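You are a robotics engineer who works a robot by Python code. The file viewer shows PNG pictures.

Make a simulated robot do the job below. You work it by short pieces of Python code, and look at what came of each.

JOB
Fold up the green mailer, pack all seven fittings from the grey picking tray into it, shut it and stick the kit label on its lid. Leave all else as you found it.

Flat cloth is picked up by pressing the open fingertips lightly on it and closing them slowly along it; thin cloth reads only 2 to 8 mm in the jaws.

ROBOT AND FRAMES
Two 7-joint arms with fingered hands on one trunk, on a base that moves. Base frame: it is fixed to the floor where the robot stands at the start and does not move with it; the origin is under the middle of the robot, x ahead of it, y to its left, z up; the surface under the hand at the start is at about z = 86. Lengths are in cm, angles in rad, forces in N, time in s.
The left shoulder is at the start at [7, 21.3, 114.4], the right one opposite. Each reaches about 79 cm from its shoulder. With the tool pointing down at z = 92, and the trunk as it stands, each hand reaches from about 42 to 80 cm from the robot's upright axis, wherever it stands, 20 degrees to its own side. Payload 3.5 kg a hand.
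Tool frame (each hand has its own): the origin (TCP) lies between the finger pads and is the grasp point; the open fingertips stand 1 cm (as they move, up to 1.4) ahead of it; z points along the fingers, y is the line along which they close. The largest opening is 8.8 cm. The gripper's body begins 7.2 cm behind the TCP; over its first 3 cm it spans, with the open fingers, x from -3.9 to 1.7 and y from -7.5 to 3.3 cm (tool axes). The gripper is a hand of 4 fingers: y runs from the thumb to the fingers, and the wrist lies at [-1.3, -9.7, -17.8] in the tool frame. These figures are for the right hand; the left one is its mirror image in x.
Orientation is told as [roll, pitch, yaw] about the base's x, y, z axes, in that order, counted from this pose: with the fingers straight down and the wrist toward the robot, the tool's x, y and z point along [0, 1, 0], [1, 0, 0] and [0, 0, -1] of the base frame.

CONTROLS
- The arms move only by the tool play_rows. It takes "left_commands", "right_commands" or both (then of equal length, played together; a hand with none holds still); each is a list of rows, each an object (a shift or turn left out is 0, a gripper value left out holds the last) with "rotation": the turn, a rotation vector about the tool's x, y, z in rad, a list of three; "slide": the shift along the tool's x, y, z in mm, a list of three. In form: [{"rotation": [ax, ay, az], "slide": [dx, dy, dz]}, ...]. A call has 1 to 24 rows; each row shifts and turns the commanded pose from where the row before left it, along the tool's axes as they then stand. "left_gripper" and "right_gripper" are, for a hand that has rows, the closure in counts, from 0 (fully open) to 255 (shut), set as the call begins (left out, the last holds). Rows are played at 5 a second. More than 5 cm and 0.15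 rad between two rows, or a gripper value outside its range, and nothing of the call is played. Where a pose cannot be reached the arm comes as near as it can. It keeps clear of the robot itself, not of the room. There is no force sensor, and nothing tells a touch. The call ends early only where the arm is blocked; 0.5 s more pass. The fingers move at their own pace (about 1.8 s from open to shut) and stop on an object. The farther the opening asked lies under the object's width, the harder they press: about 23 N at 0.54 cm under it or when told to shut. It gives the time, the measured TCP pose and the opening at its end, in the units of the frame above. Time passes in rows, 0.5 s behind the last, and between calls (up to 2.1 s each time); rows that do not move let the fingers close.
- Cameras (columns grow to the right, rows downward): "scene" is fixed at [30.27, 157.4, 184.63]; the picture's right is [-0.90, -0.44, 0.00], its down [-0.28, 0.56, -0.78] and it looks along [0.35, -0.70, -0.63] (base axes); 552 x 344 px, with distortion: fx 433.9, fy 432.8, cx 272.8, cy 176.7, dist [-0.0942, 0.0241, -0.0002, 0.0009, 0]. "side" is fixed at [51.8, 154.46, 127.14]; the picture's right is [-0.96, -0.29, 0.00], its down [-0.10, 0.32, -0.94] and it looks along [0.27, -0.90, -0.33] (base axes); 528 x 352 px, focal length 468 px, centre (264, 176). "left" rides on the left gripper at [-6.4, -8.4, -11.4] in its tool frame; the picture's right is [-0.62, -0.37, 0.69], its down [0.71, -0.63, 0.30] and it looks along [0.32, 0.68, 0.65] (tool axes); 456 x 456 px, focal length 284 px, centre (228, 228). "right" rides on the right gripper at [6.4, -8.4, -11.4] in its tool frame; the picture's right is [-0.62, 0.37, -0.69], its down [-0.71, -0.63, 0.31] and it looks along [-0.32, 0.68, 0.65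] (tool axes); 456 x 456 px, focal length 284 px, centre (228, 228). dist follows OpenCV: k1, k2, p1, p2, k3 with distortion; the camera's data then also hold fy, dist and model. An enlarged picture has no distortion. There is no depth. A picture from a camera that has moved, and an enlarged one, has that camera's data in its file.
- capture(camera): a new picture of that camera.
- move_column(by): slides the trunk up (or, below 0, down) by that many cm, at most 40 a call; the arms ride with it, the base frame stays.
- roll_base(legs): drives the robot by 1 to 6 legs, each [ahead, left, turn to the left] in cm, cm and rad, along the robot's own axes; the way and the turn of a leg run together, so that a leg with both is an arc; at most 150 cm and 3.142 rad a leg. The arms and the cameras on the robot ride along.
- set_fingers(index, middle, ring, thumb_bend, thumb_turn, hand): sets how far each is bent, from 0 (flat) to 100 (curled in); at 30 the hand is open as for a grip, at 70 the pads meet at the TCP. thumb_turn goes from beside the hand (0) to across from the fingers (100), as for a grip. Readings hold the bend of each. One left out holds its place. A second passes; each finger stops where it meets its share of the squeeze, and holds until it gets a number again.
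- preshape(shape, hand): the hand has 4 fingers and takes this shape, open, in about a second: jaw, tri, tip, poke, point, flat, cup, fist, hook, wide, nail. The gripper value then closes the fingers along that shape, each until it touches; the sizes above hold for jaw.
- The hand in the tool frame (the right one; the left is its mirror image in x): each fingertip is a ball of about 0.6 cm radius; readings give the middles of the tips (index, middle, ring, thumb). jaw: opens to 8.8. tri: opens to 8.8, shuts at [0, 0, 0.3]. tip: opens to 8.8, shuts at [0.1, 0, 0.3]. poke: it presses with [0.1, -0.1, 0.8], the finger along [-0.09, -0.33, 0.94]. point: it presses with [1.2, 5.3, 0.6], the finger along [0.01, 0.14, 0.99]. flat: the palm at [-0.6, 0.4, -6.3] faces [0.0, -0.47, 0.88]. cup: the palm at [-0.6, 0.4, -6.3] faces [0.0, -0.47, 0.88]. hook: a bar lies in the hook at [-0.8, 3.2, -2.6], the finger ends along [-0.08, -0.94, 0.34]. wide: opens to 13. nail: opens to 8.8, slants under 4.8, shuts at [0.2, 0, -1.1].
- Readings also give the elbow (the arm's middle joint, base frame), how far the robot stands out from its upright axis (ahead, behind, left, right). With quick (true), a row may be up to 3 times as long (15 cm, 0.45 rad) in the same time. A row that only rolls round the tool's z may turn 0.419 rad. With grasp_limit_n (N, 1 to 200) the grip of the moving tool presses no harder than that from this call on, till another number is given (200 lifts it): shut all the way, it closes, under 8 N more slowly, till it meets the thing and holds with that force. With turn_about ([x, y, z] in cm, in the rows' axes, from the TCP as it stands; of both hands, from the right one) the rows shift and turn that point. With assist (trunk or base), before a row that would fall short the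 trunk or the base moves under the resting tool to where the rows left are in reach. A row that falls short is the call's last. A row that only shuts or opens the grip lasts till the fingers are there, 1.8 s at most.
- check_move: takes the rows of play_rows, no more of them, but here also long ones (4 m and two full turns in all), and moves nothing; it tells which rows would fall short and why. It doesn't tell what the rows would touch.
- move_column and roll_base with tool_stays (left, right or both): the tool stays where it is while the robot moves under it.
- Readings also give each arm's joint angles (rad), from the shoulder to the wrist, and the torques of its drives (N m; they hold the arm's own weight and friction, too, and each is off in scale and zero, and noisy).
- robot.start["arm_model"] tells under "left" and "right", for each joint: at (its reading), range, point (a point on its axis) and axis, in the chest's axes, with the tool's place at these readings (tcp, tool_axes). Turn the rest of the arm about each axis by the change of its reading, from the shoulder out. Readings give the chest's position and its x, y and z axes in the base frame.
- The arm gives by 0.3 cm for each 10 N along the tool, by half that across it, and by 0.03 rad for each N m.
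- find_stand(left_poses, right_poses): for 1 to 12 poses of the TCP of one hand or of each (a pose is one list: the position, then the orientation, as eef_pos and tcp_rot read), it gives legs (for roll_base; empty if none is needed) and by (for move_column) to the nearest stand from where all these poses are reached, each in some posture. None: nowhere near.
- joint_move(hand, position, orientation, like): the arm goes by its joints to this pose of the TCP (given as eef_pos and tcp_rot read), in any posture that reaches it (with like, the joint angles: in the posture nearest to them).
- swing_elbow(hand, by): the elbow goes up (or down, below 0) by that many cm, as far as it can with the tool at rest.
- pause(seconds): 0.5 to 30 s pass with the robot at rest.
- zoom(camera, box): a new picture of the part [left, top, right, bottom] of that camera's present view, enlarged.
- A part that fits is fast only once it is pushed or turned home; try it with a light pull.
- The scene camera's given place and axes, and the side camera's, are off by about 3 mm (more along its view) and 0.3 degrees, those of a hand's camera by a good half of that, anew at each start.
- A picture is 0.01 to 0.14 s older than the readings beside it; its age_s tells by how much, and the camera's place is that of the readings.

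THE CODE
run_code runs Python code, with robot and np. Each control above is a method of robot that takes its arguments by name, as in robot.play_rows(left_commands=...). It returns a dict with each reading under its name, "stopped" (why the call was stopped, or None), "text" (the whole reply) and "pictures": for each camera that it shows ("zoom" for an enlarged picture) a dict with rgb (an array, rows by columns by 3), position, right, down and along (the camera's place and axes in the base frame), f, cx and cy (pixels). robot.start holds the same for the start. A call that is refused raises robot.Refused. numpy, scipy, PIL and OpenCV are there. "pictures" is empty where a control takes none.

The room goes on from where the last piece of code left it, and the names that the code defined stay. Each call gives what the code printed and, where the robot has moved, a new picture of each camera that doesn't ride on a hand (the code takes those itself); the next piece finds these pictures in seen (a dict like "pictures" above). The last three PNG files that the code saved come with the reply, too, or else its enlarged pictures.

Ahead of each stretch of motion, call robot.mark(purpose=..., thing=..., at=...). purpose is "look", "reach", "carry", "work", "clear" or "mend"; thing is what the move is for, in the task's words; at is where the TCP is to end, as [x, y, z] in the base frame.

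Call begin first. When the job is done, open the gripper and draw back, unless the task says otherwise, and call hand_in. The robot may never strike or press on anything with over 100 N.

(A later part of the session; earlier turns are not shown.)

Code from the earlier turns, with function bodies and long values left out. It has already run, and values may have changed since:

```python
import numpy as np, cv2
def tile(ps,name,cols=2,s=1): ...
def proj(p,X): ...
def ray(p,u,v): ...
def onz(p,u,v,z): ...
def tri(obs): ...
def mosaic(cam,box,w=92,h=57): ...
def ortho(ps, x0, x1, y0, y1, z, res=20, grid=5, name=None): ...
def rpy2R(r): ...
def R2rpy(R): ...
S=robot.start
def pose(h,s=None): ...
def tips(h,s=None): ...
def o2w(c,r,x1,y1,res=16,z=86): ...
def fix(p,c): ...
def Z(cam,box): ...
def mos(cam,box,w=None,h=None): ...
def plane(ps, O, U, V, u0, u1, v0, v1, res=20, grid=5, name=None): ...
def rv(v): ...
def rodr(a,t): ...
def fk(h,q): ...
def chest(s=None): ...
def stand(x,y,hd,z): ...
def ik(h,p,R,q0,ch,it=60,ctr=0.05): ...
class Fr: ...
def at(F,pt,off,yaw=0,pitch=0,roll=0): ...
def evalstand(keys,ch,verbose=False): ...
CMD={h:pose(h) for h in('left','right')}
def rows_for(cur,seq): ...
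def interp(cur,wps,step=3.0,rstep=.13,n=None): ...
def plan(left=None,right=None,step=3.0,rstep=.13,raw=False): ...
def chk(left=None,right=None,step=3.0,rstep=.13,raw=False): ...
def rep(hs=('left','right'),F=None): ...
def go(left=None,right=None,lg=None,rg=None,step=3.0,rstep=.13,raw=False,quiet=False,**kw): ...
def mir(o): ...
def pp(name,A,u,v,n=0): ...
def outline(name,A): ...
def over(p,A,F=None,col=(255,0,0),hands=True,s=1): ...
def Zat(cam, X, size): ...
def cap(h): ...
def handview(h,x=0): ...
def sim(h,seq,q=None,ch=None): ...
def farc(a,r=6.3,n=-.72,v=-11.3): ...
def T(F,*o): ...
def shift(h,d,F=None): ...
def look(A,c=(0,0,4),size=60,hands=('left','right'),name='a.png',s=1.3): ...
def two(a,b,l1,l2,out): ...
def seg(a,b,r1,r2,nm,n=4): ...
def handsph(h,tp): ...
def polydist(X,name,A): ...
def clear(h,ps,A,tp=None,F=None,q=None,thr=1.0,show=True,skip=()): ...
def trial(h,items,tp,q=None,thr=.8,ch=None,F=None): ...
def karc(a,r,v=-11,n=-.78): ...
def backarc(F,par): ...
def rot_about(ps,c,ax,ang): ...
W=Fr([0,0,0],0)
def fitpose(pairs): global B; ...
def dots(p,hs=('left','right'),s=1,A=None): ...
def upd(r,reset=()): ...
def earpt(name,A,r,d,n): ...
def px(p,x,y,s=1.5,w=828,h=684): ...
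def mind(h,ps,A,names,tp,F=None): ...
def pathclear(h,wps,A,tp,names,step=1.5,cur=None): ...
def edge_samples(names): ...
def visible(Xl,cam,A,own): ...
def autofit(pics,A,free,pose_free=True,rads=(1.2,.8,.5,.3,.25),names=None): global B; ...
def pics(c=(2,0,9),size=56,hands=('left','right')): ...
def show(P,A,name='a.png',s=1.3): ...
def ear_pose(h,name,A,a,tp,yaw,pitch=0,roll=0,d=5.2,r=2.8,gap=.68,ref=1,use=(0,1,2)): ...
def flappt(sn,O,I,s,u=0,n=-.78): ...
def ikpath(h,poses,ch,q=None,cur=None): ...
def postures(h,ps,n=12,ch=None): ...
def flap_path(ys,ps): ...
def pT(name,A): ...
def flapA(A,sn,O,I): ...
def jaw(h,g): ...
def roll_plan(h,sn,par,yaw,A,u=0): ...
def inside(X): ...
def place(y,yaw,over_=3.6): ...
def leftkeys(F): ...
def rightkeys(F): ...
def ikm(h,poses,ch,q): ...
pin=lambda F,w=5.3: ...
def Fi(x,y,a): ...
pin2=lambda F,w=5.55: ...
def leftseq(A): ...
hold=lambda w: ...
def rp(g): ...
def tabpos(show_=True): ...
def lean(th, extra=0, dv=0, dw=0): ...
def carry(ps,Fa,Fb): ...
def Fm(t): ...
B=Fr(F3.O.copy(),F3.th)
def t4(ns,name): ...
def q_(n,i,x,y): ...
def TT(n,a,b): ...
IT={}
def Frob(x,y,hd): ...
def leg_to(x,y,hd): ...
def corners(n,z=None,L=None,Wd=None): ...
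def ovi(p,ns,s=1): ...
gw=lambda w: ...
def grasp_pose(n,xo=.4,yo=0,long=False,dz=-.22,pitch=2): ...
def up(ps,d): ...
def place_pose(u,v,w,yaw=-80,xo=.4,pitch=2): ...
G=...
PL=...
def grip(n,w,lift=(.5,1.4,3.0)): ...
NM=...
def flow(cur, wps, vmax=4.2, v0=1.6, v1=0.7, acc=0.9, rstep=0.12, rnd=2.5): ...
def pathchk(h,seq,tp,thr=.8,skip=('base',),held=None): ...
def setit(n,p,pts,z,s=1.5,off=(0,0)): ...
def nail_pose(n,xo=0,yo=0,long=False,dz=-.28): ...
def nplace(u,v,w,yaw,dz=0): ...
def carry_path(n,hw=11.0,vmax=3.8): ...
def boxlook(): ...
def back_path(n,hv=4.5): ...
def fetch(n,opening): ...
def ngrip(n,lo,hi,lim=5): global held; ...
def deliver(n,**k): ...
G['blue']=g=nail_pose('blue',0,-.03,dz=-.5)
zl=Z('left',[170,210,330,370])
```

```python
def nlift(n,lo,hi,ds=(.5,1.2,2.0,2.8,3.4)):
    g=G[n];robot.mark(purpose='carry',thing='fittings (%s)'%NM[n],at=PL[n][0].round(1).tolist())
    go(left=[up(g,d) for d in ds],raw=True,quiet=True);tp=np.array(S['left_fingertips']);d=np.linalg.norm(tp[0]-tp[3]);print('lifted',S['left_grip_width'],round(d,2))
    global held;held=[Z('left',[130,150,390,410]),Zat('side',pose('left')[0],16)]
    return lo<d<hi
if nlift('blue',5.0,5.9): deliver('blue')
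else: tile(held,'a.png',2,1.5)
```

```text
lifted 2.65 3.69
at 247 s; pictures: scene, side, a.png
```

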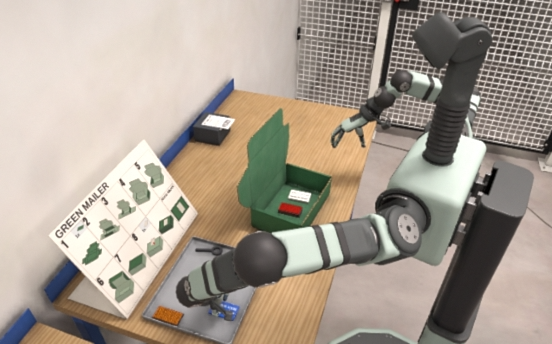

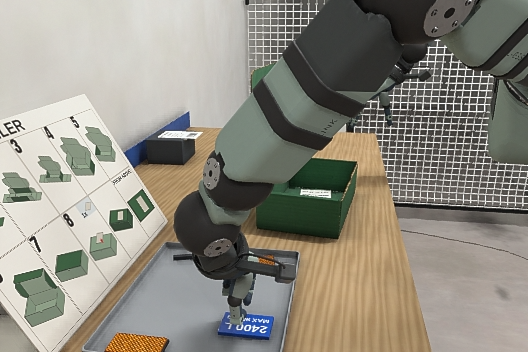

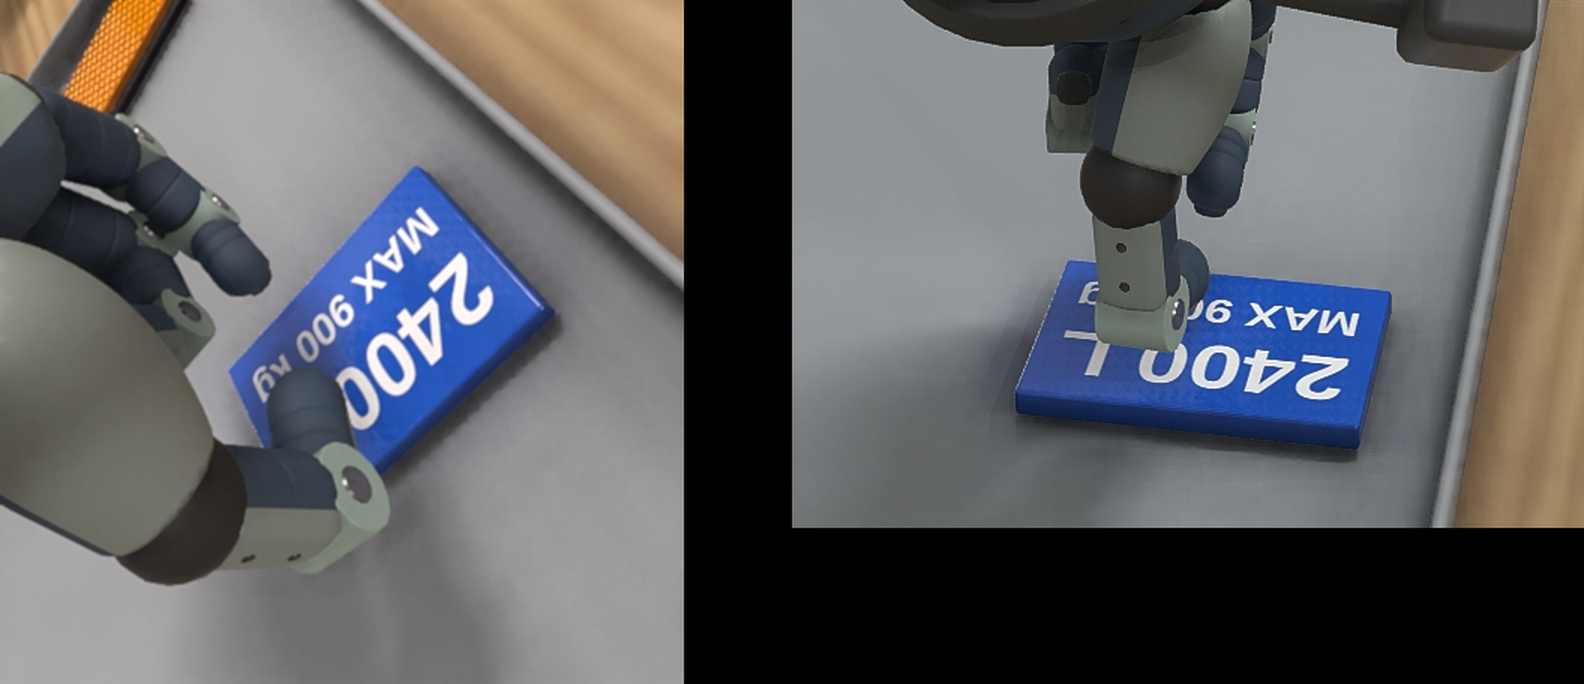

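```python
setit('blue',held[1],[(1067,261),(1391,291),(1360,428),(1016,394)],87.15,off=(792,0))
pl_=cap('left');T_=tips('left');ims=[]
for k in (0,3):
    uv=proj(pl_,T_[k]);z=Z('left',[int(uv[0])-40,int(uv[1])-40,int(uv[0])+40,int(uv[1])+40]);im=np.asarray(z['rgb']).copy();c=proj(z,T_[k]);r=.6*z['f']/((T_[k]-z['position'])@z['along']);cv2.circle(im,(int(c[0]),int(c[1])),int(r),(255,255,0),1);ims.append(im)
ims+=[Zat('side',IT['blue']['c']+[0,0,1],8),Zat('scene',IT['blue']['c'],12)]
tile(ims,'a.png',2,1.5);print(S['left_fingertips'],S['left_bend'],S['left_joint torques'])
```

```text
blue {'c': array([ 70.04268689, 103.50150319,  87.15      ]), 'a': np.float64(7.933953637506809), 'L': np.float64(6.942901350367047), 'W': np.float64(4.46654272150249)}
[[-0.13, 1.76, -1.06], [0.78, -0.25, -3.96], [2.14, -0.59, -4.57], [-0.14, -1.93, -1.04]] [71.0, 93.0, 95.0, 48.0, 100.0] [12.99, -5.2, 3.01, -2.56, -0.95, -0.47, 0.06]
at 248 s; pictures: a.png
```

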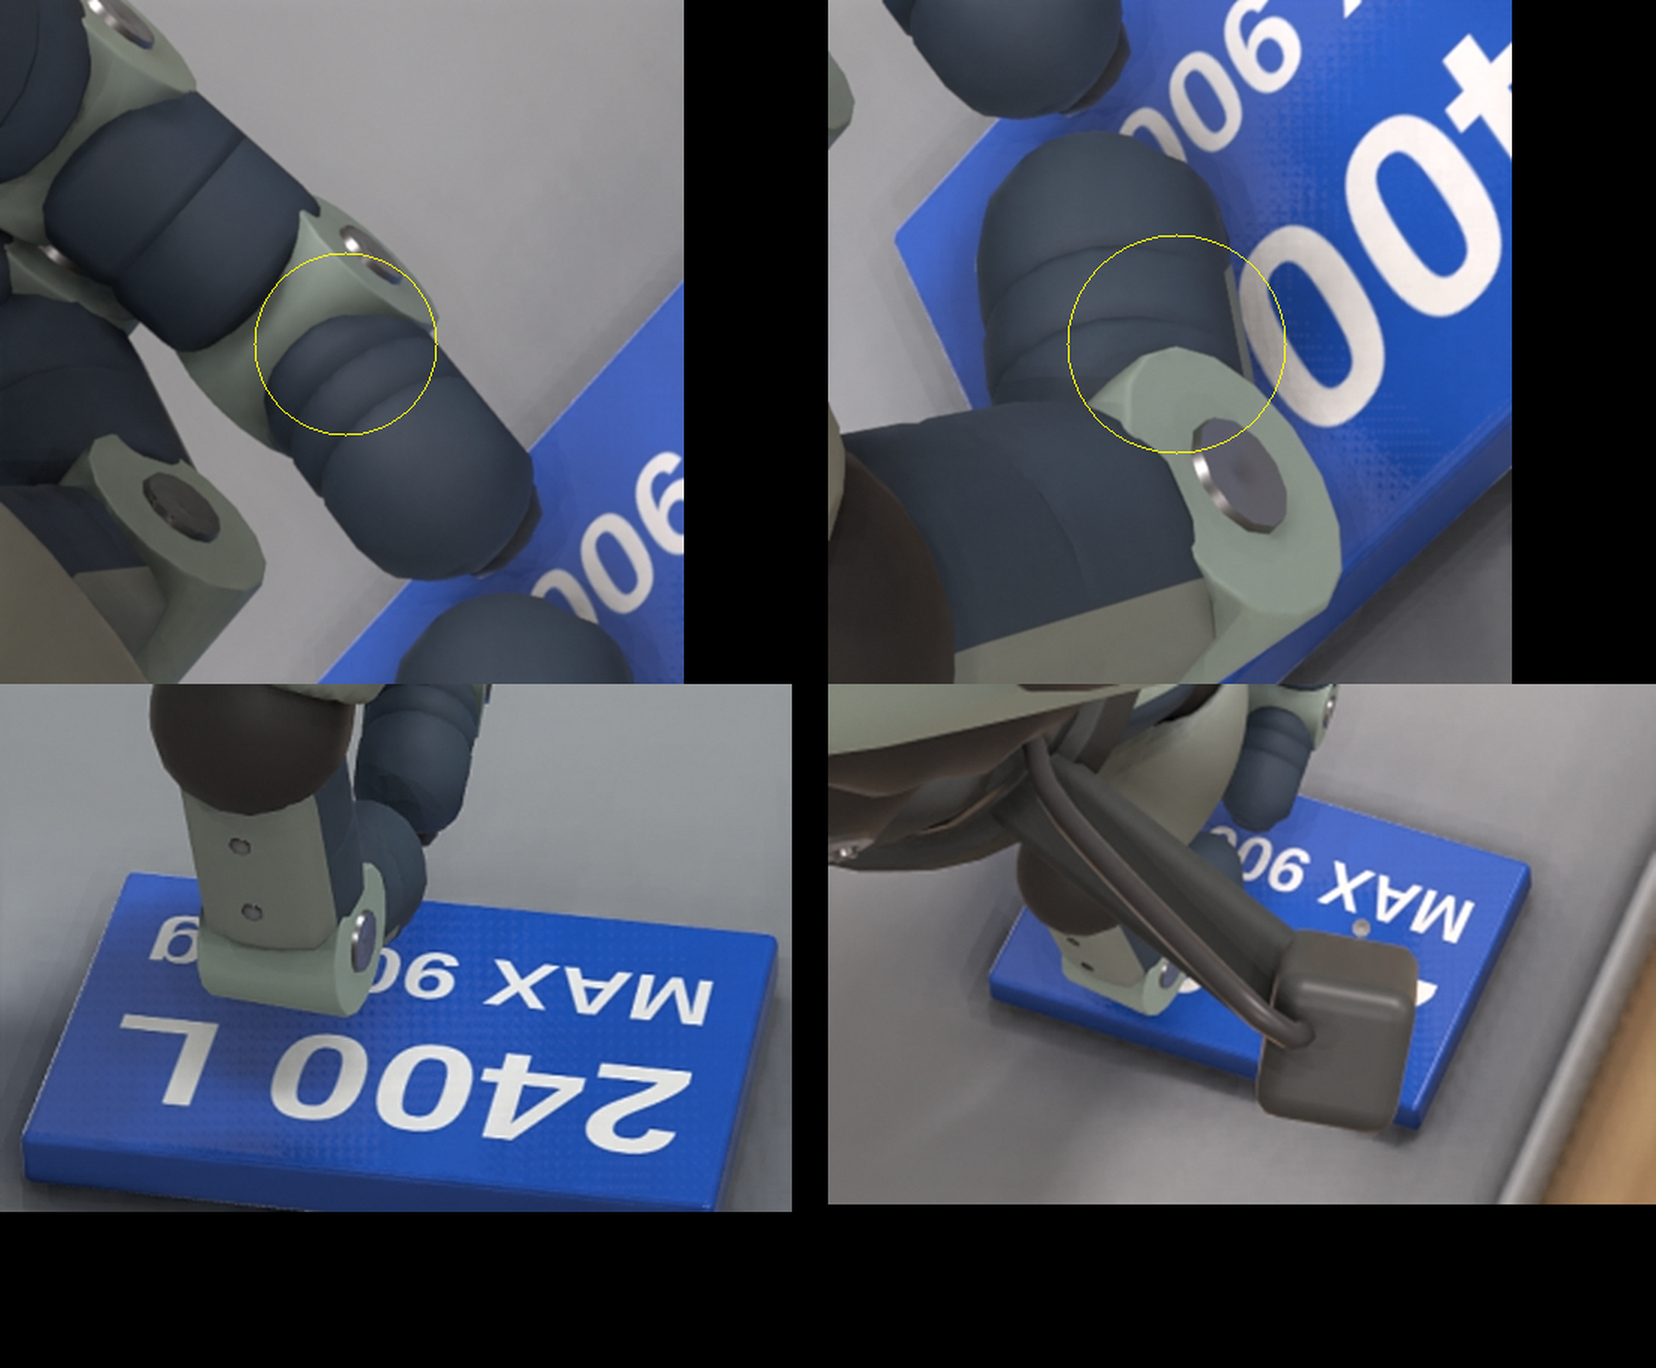

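```python
G['blue']=g=nail_pose('blue',.15,-.03,dz=-.5)
robot.mark(purpose='mend',thing='fittings (blue plate)',at=g[0].round(1).tolist())
go(left=[up(g,3.4)]*3+[up(g,3.0),up(g,2.2),up(g,1.3),up(g,.5),g],lg=gw(4.95),raw=True,quiet=True,grasp_limit_n=200);rep(['left'],W);print(S['left_fingertips'])
z0=Zat('side',IT['blue']['c'],10);l0=Z('left',[170,210,330,370])
tp=np.array(S['left_fingertips'])
if abs(np.linalg.norm(tp[0]-tp[3])-6.2)<.35 and tips('left')[[0,3],2].max()<87.3:
    go(left=[up(g,-.05),up(g,-.1),up(g,-.1)],lg=255,raw=True,quiet=True);rep(['left'],W);print(S['left_fingertips'],S['left_bend'])
tile([l0,z0,Z('left',[170,210,330,370]),Zat('side',IT['blue']['c'],10)],'a.png',2,1.4)
```

```text
left tcp [ 70.06 103.45  86.15] box [ 70.06 103.45  86.15] err [ 0.16 -0.    0.62] rot [ 0.001 -0.005 -0.007] w 4.92 
   tips [[70.48, 100.36, 87.11], [70.78, 103.8, 90.11], [72.08, 104.31, 90.73], [69.65, 106.62, 87.11]] q [2.152, 1.004, 0.045, 1.655, -0.021, -0.635, -2.115]
[[0.01, 3.12, -0.96], [0.78, -0.25, -3.96], [2.14, -0.59, -4.57], [0.02, -3.2, -0.96]]
left tcp [ 70.15 103.41  85.82] box [ 70.15 103.41  85.82] err [ 0.25 -0.04  0.39] rot [ 0.003 -0.005 -0.009] w 4.14 
   tips [[70.3, 100.88, 86.95], [70.77, 103.73, 90.09], [72.17, 104.32, 90.73], [69.78, 106.02, 87.03]] q [2.149, 1.004, 0.045, 1.653, -0.023, -0.634, -2.117]
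[[-0.17, 2.53, -1.14], [0.68, -0.25, -4.27], [2.15, -0.65, -4.9], [-0.02, -2.64, -1.2]] [60.0, 96.0, 97.0, 40.0, 100.0]
at 251 s; pictures: scene, side, a.png
```

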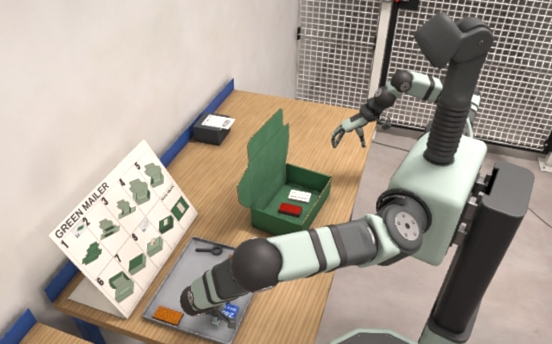

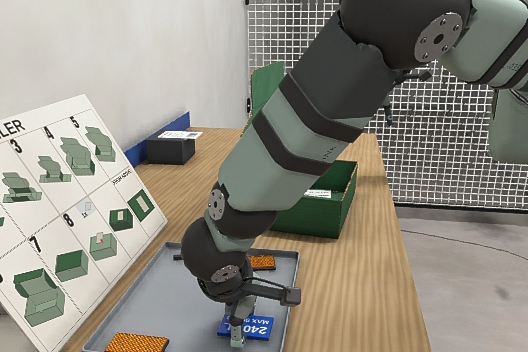

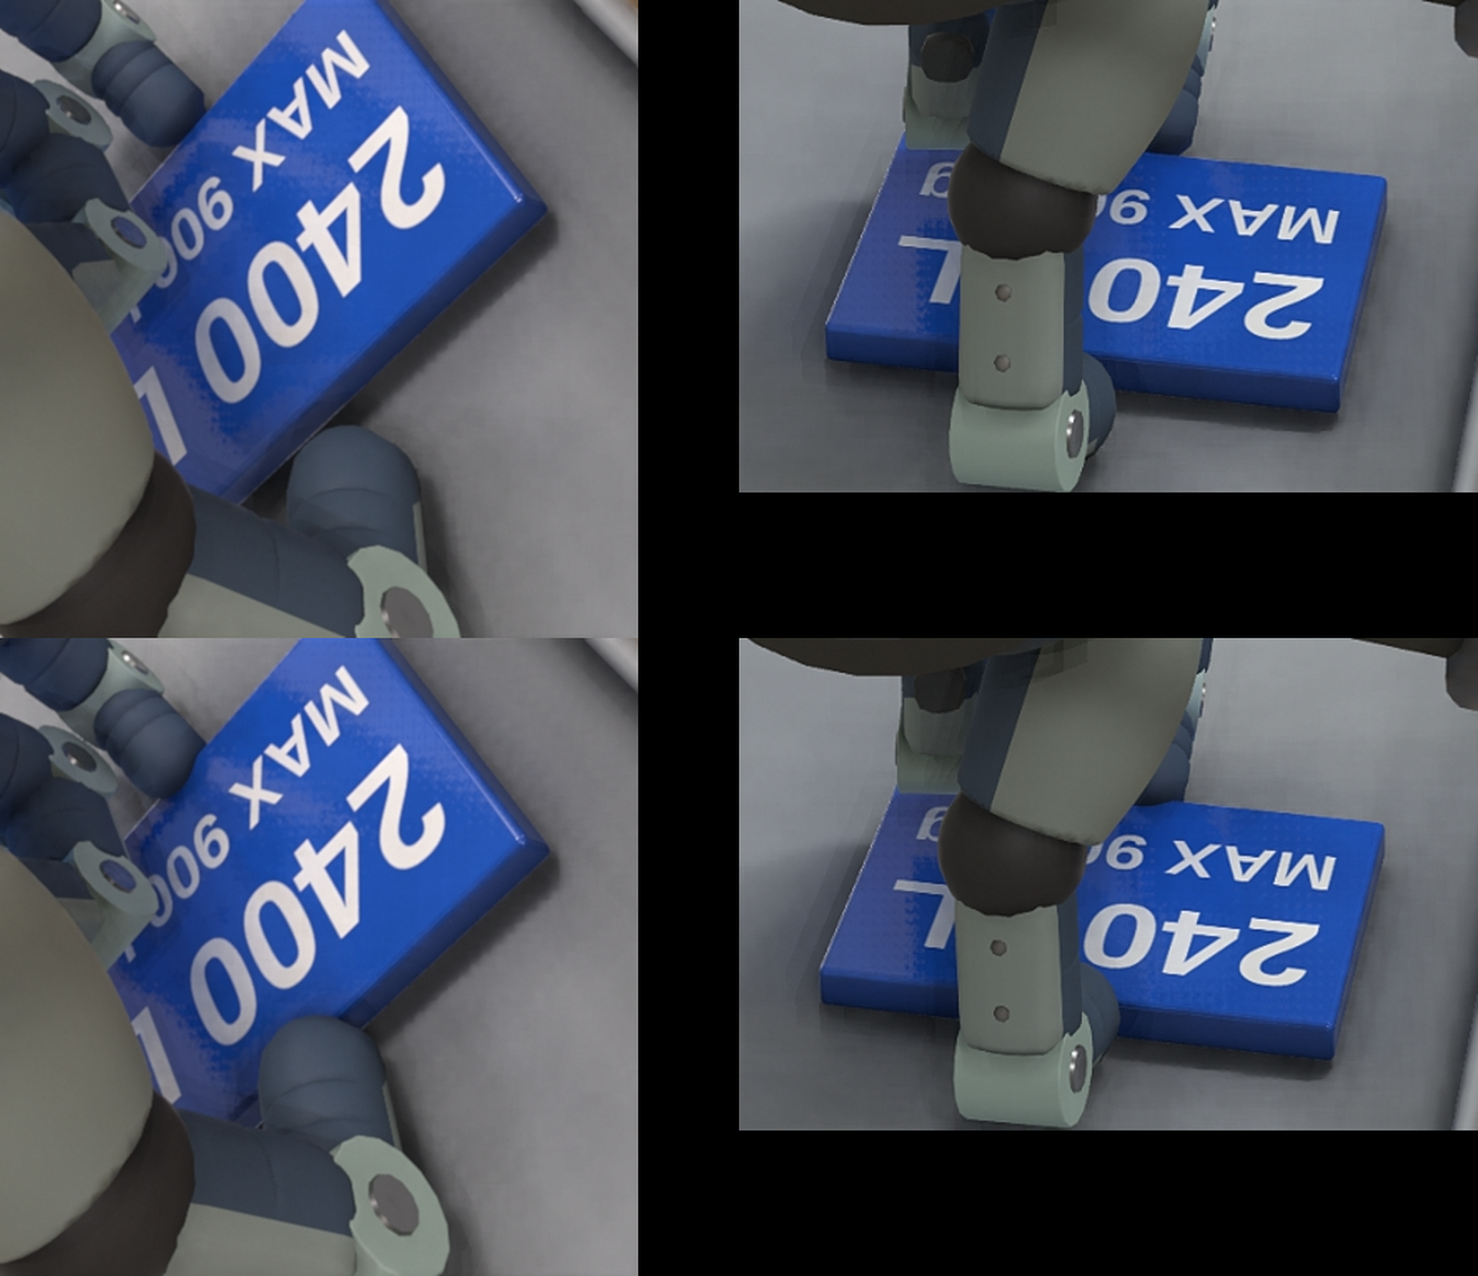

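```python
go(left=[up(g,d) for d in (.1,.3,.5,.7,.9,1.1)],raw=True,quiet=True);rep(['left'],W);print(S['left_fingertips'],S['left_bend'])
tile([Z('left',[170,210,330,370]),Zat('side',IT['blue']['c'],10)],'a.png',2,1.4)
```

```text
left tcp [ 69.94 103.67  86.59] box [ 69.94 103.67  86.59] err [ 0.04  0.22 -0.04] rot [ 0.004  0.003 -0.005] w 3.92 
   tips [[70.17, 101.04, 87.69], [70.57, 103.99, 91.48], [72.05, 104.4, 92.03], [69.37, 106.23, 87.66]] q [2.19, 1.007, 0.021, 1.67, -0.009, -0.642, -2.115]
[[-0.12, 2.63, -1.11], [0.66, -0.25, -4.89], [2.18, -0.46, -5.44], [-0.23, -2.62, -1.06]] [60.0, 100.0, 100.0, 41.0, 100.0]
at 253 s; pictures: scene, side, a.png
```

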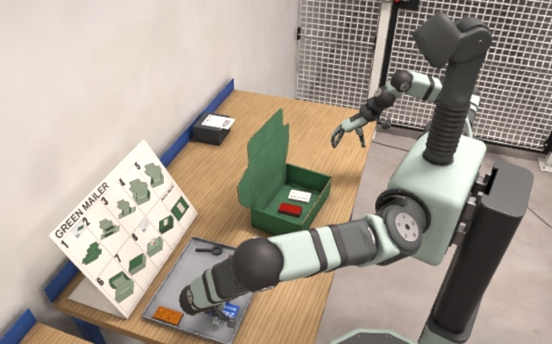

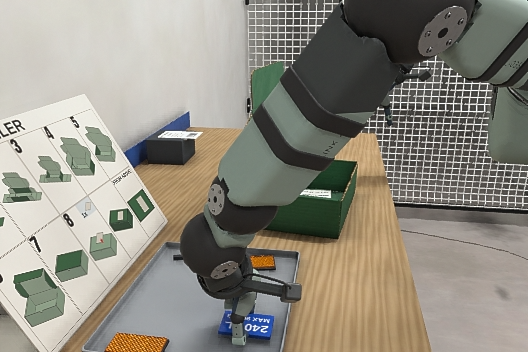

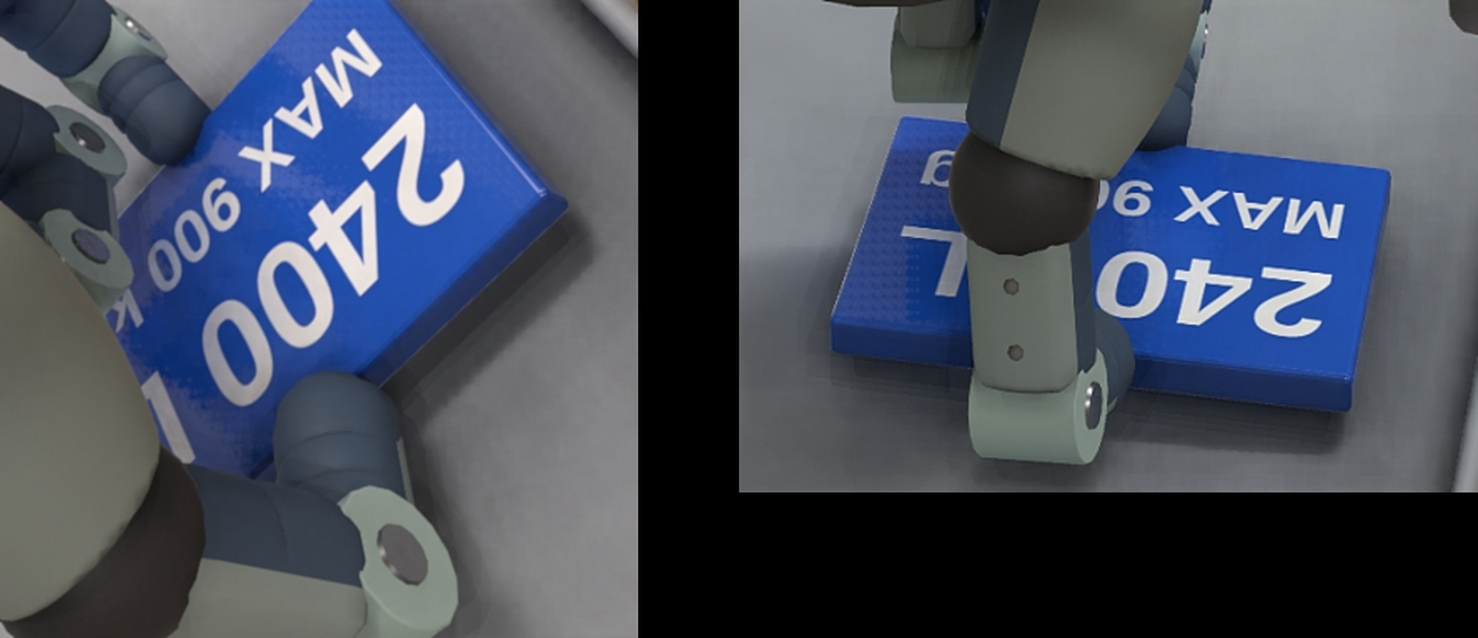

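```python
before=Z('left',[170,210,330,370])
robot.mark(purpose='carry',thing='fittings (blue plate)',at=PL['blue'][0].round(1).tolist())
go(left=[up(g,1.5),up(g,2.1),(g[0]+[0,-.4,2.8],g[1]),(g[0]+[0,-1.2,3.4],g[1])],raw=True,quiet=True);print(S['left_fingertips'],S['left_bend'])
held=[before,Z('left',[170,210,330,370])];tile(held,'a.png',2,1.4)
```

```text
[[-0.12, 2.63, -1.11], [0.66, -0.25, -4.89], [2.18, -0.46, -5.44], [-0.06, -2.59, -1.04]] [60.0, 100.0, 100.0, 41.0, 100.0]
at 254 s; pictures: scene, side, a.png
```

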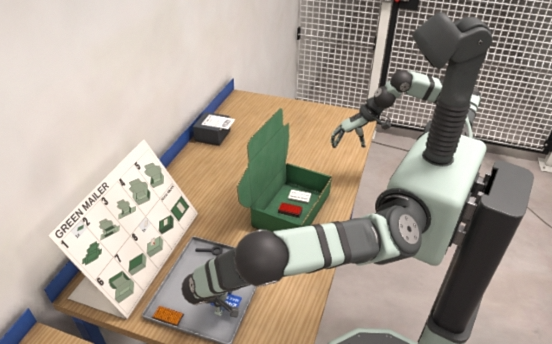

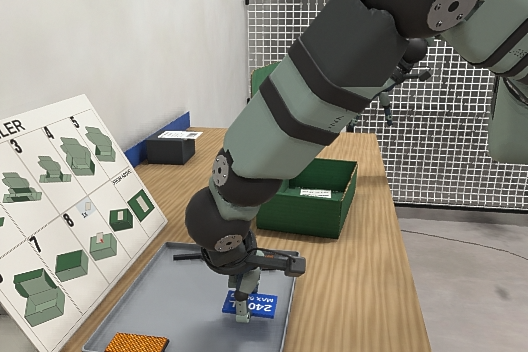

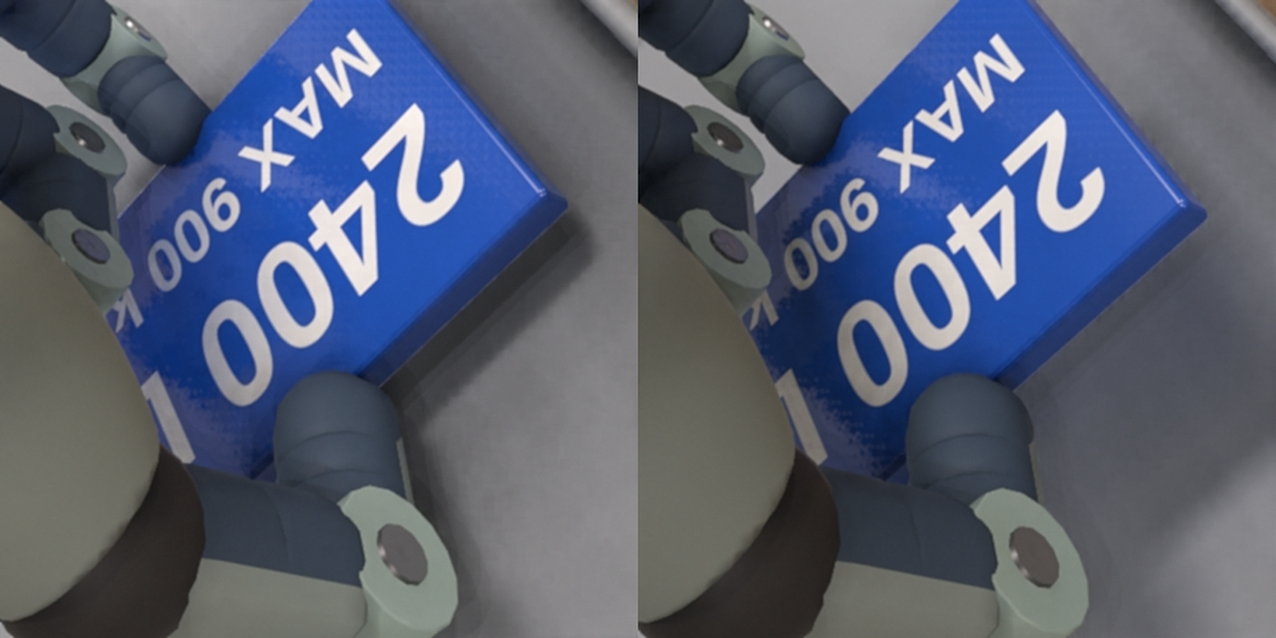

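```python
deliver('blue',hw=10.5,vmax=3.4)
```

```text
21 rows, ik 0.42 {'Ker:idx1': 0.6, 'Or:idx1': 0.8, 'Rr:idx1': 0.1, 'Ir:idx1': -0.0, 'table:thT': 1.2}
left tcp [70.24 53.62 87.01] box [ 0.55 -6.32  0.73] err [ 0.1  -0.07  0.2 ] rot [-0.002 -0.009  0.001] w 3.91 
   tips [[0.93, -8.92, 1.85], [1.11, -5.94, 5.62], [2.55, -5.44, 6.19], [0.04, -3.84, 1.89]] q [1.785, -0.138, 0.724, 1.436, 0.117, -0.042, -1.108]
3.91
at 259 s; pictures: scene, side, a.png
```

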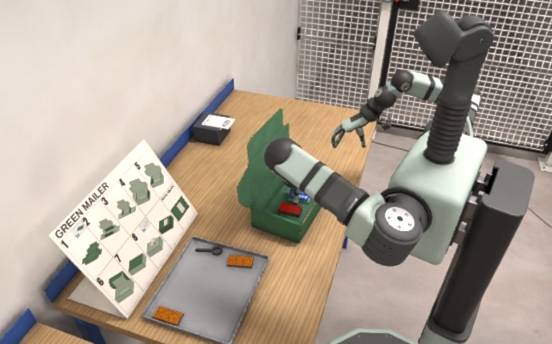

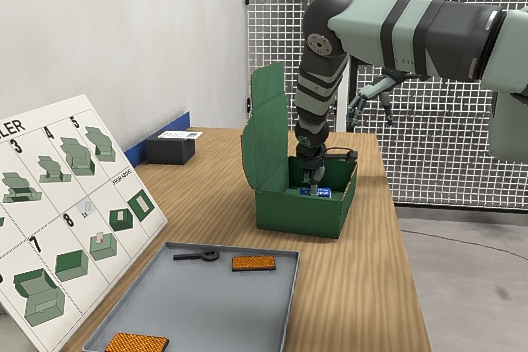

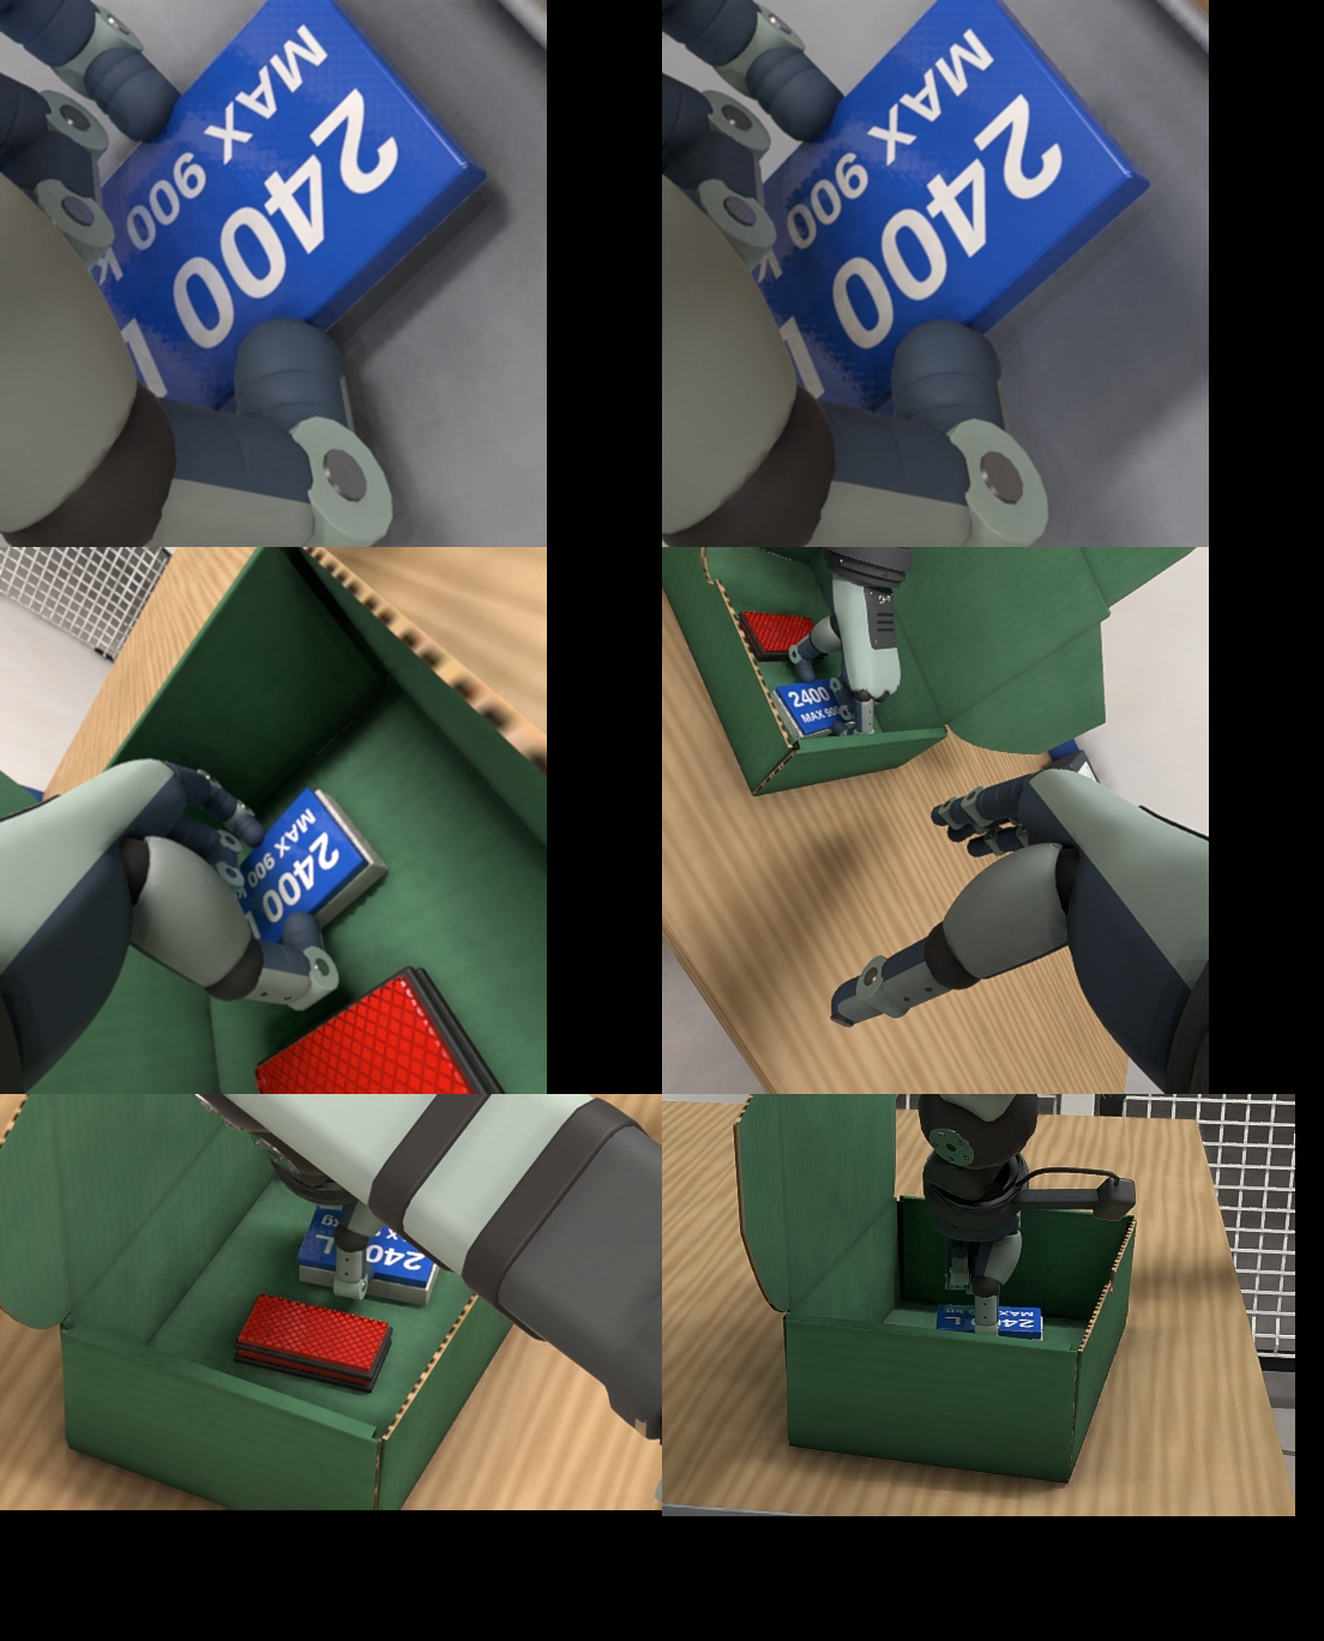

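```python
def topress(n,yo):
    it=IT[n];R=W.ori(it['a']-90,0);p=np.array([*it['c'][:2],86.45])-R[:,1]*yo
    return p,R
# index tip (tool y=+3.07) 1.2 cm from the item's middle, toward the wall
ps=topress('orangeA',3.07-1.2);G['orangeA']=ps
nA=-ps[1][:,1];print(nA)
c=shift('left',(0,.3,0));s0=CMD['left'];CMD['left']=c;seq=[c,c]+back_path('orangeA');CMD['left']=s0
seq+=[ps]+[(ps[0]+nA*d,ps[1]) for d in (.5,1.2,1.9,2.3)]
pathchk('left',seq,np.array(S['left_fingertips']),.8)
robot.mark(purpose='reach',thing='fittings (amber reflector)',at=seq[-1][0].round(1).tolist())
go(left=seq,lg=gw(4.8),raw=True,quiet=True);rep(['left'],W)
zl=Z('left',[130,100,420,390]);zs=Zat('side',IT['orangeA']['c'],18)
tile([ovi(zl,['orangeA','key']),ovi(zs,['orangeA','key']),cap('right'),Zat('scene',B.w((0,0,3)),34)],'a.png',2,1.5)
```

```text
[-0.35198421  0.93600594 -0.        ]
23 rows, ik 0.34 {'Ir:idx1': 0.3, 'Rr:idx1': 0.4}
left tcp [73.15 91.14 86.81] box [73.15 91.14 86.81] err [0.24 0.05 0.36] rot [-0.011 -0.014 -0.004] w 4.92 
   tips [[74.14, 88.29, 87.84], [73.64, 91.77, 90.83], [74.84, 92.46, 91.56], [72.04, 94.08, 87.88]] q [2.047, 0.827, 0.255, 1.845, -0.073, -0.216, -1.721]
at 264 s; pictures: scene, side, a.png
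```

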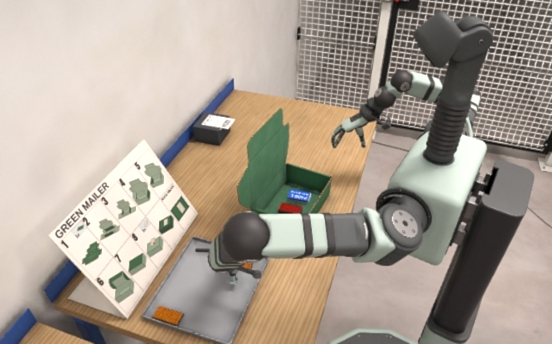

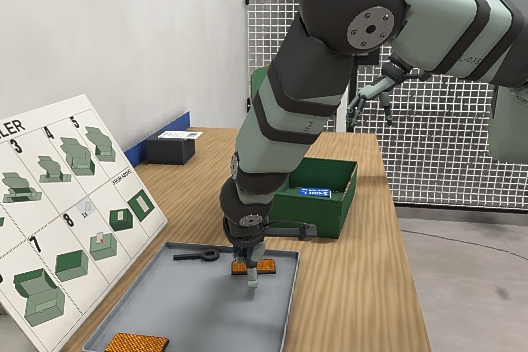

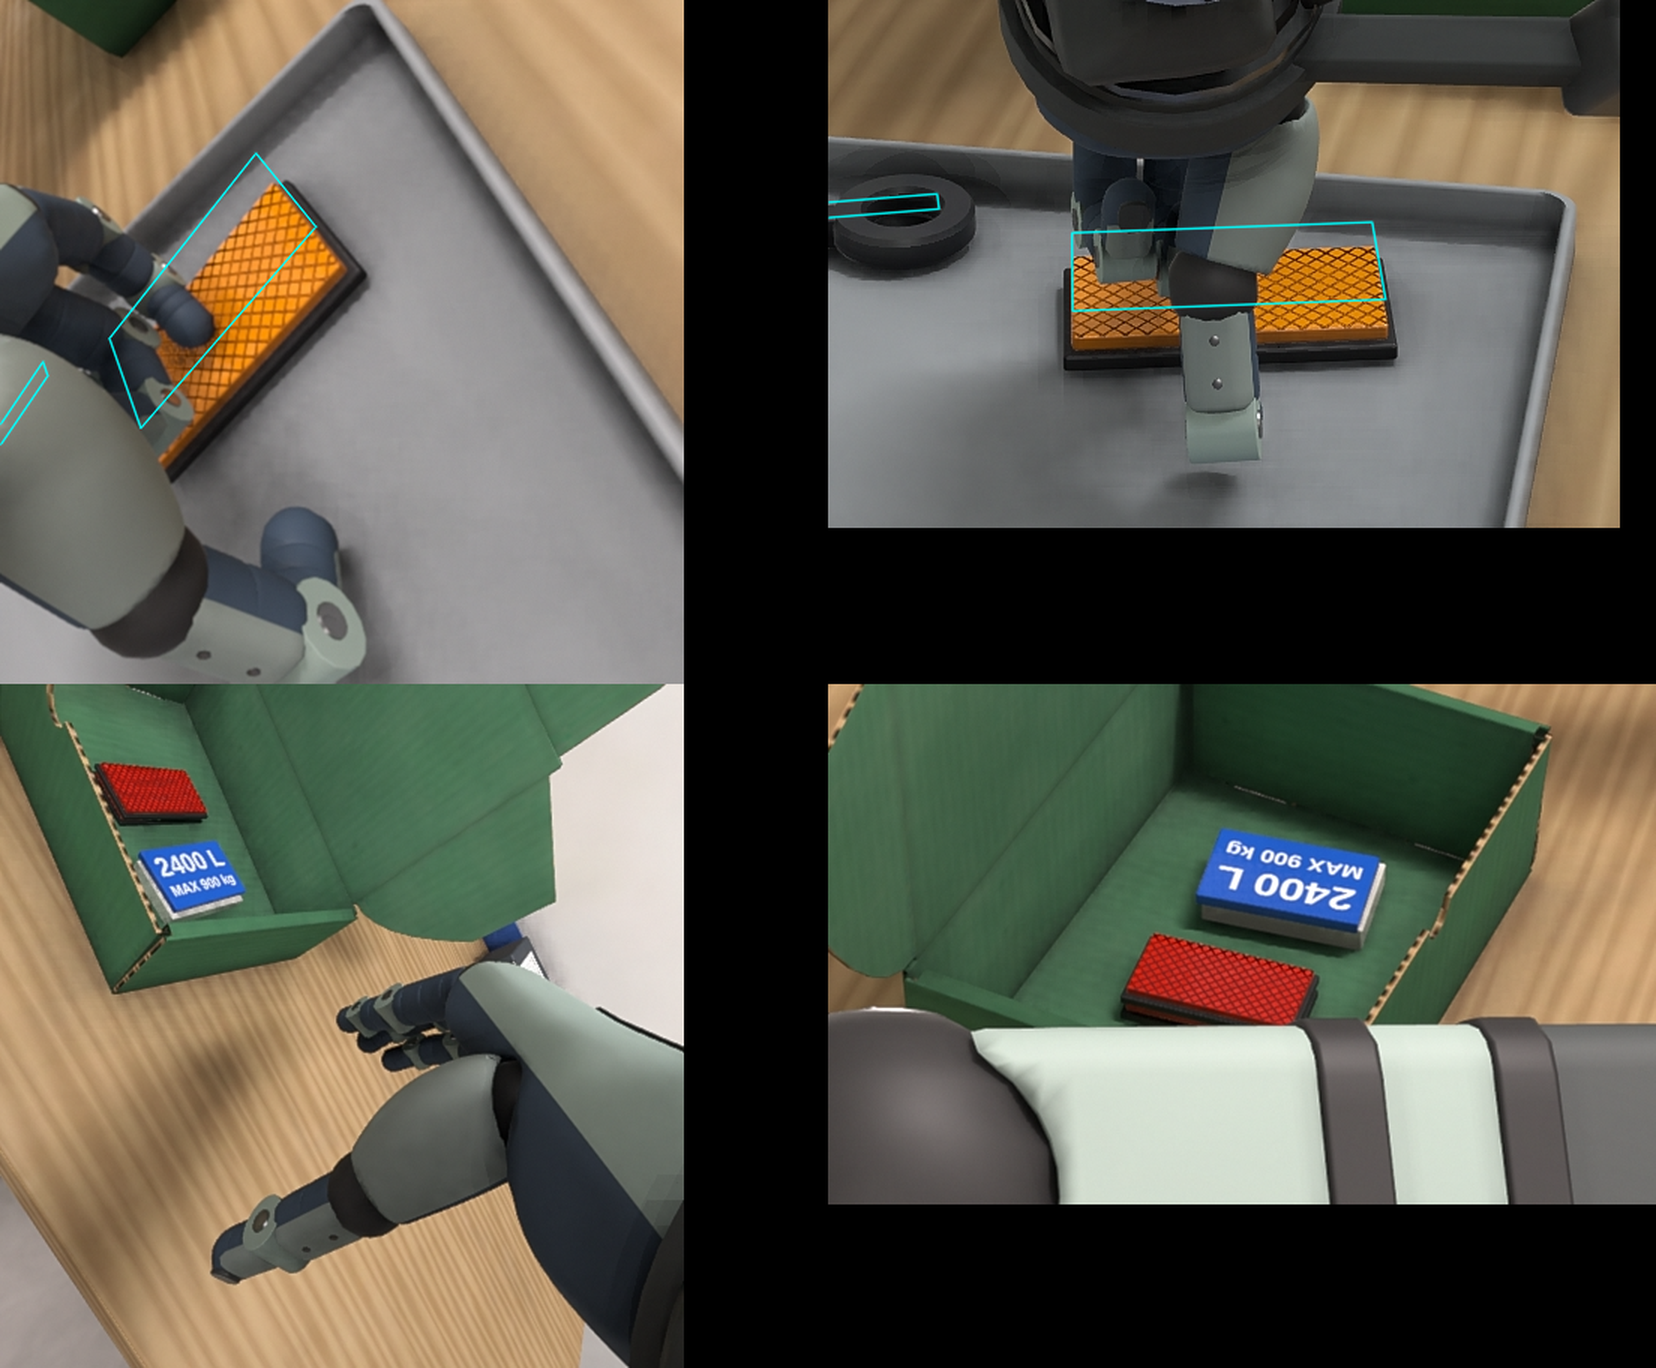

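```python
X=[onz(zs,(x-828)/1.5,y/1.5,87.3) for x,y in [(1375,247),(1387,327),(1071,338)]]
c=(X[0]+X[2])/2;d=X[2]-X[1];IT['orangeA'].update(c=c,a=np.degrees(np.arctan2(d[1],d[0])));print(IT['orangeA'])
G['orangeA']=g=nail_pose('orangeA',0,dz=-.38)
PL['orangeA']=nplace(1.2,7.2,0,-12,-.15)
c=CMD['left'];seq=[up(c,.6),(c[0]*.5+g[0]*.5+[0,0,1.5],g[1]),up(g,1.7),up(g,1.0),up(g,.35),g]
go(left=seq,raw=True,quiet=True);rep(['left'],W)
tile([ovi(Z('left',[130,150,390,410]),['orangeA'])],'b.png',1,1.4)
if tips('left')[[0,3],2].max()<87.28:
    if ngrip('orangeA',4.3,5.2,7): deliver('orangeA',vmax=3.6)
    else: tile(held,'a.png',2,1.5)
```

```text
{'c': array([74.00242504, 88.27365495, 87.3       ]), 'a': np.float64(20.332358384762607), 'L': 7.3, 'W': 3.9}
left tcp [74.06 88.32 86.07] box [74.06 88.32 86.07] err [0.06 0.05 0.42] rot [ 0.003 -0.012 -0.003] w 4.89 
   tips [[75.05, 85.46, 87.06], [74.56, 88.89, 90.1], [75.77, 89.57, 90.83], [72.96, 91.25, 87.19]] q [1.96, 0.75, 0.342, 1.803, -0.058, -0.175, -1.67]
closed 3.82 [[-0.07, 2.23, -1.07], [0.71, -0.36, -4.02], [2.09, -0.58, -4.74], [0.03, -2.47, -1.18]]
lifted 3.27 4.66
17 rows, ik 0.18 {'Rl:palm': 0.1, 'Il:palm': 0.1, 'Ol:palm': 0.8, 'table:thT': 0.1, 'Fel:palm': 1.2}
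left tcp [70.89 66.85 86.33] box [1.12 6.91 0.05] err [-0.08 -0.29  0.72] rot [-0.003 -0.009 -0.006] w 3.23 
   tips [[3.15, 6.3, 1.27], [1.03, 7.62, 5.0], [1.18, 9.11, 5.61], [-1.19, 7.26, 1.23]] q [1.95, -0.209, 0.644, 1.871, 0.716, 0.517, 0.323]
3.23
at 271 s; pictures: scene, side, b.png, a.png
```

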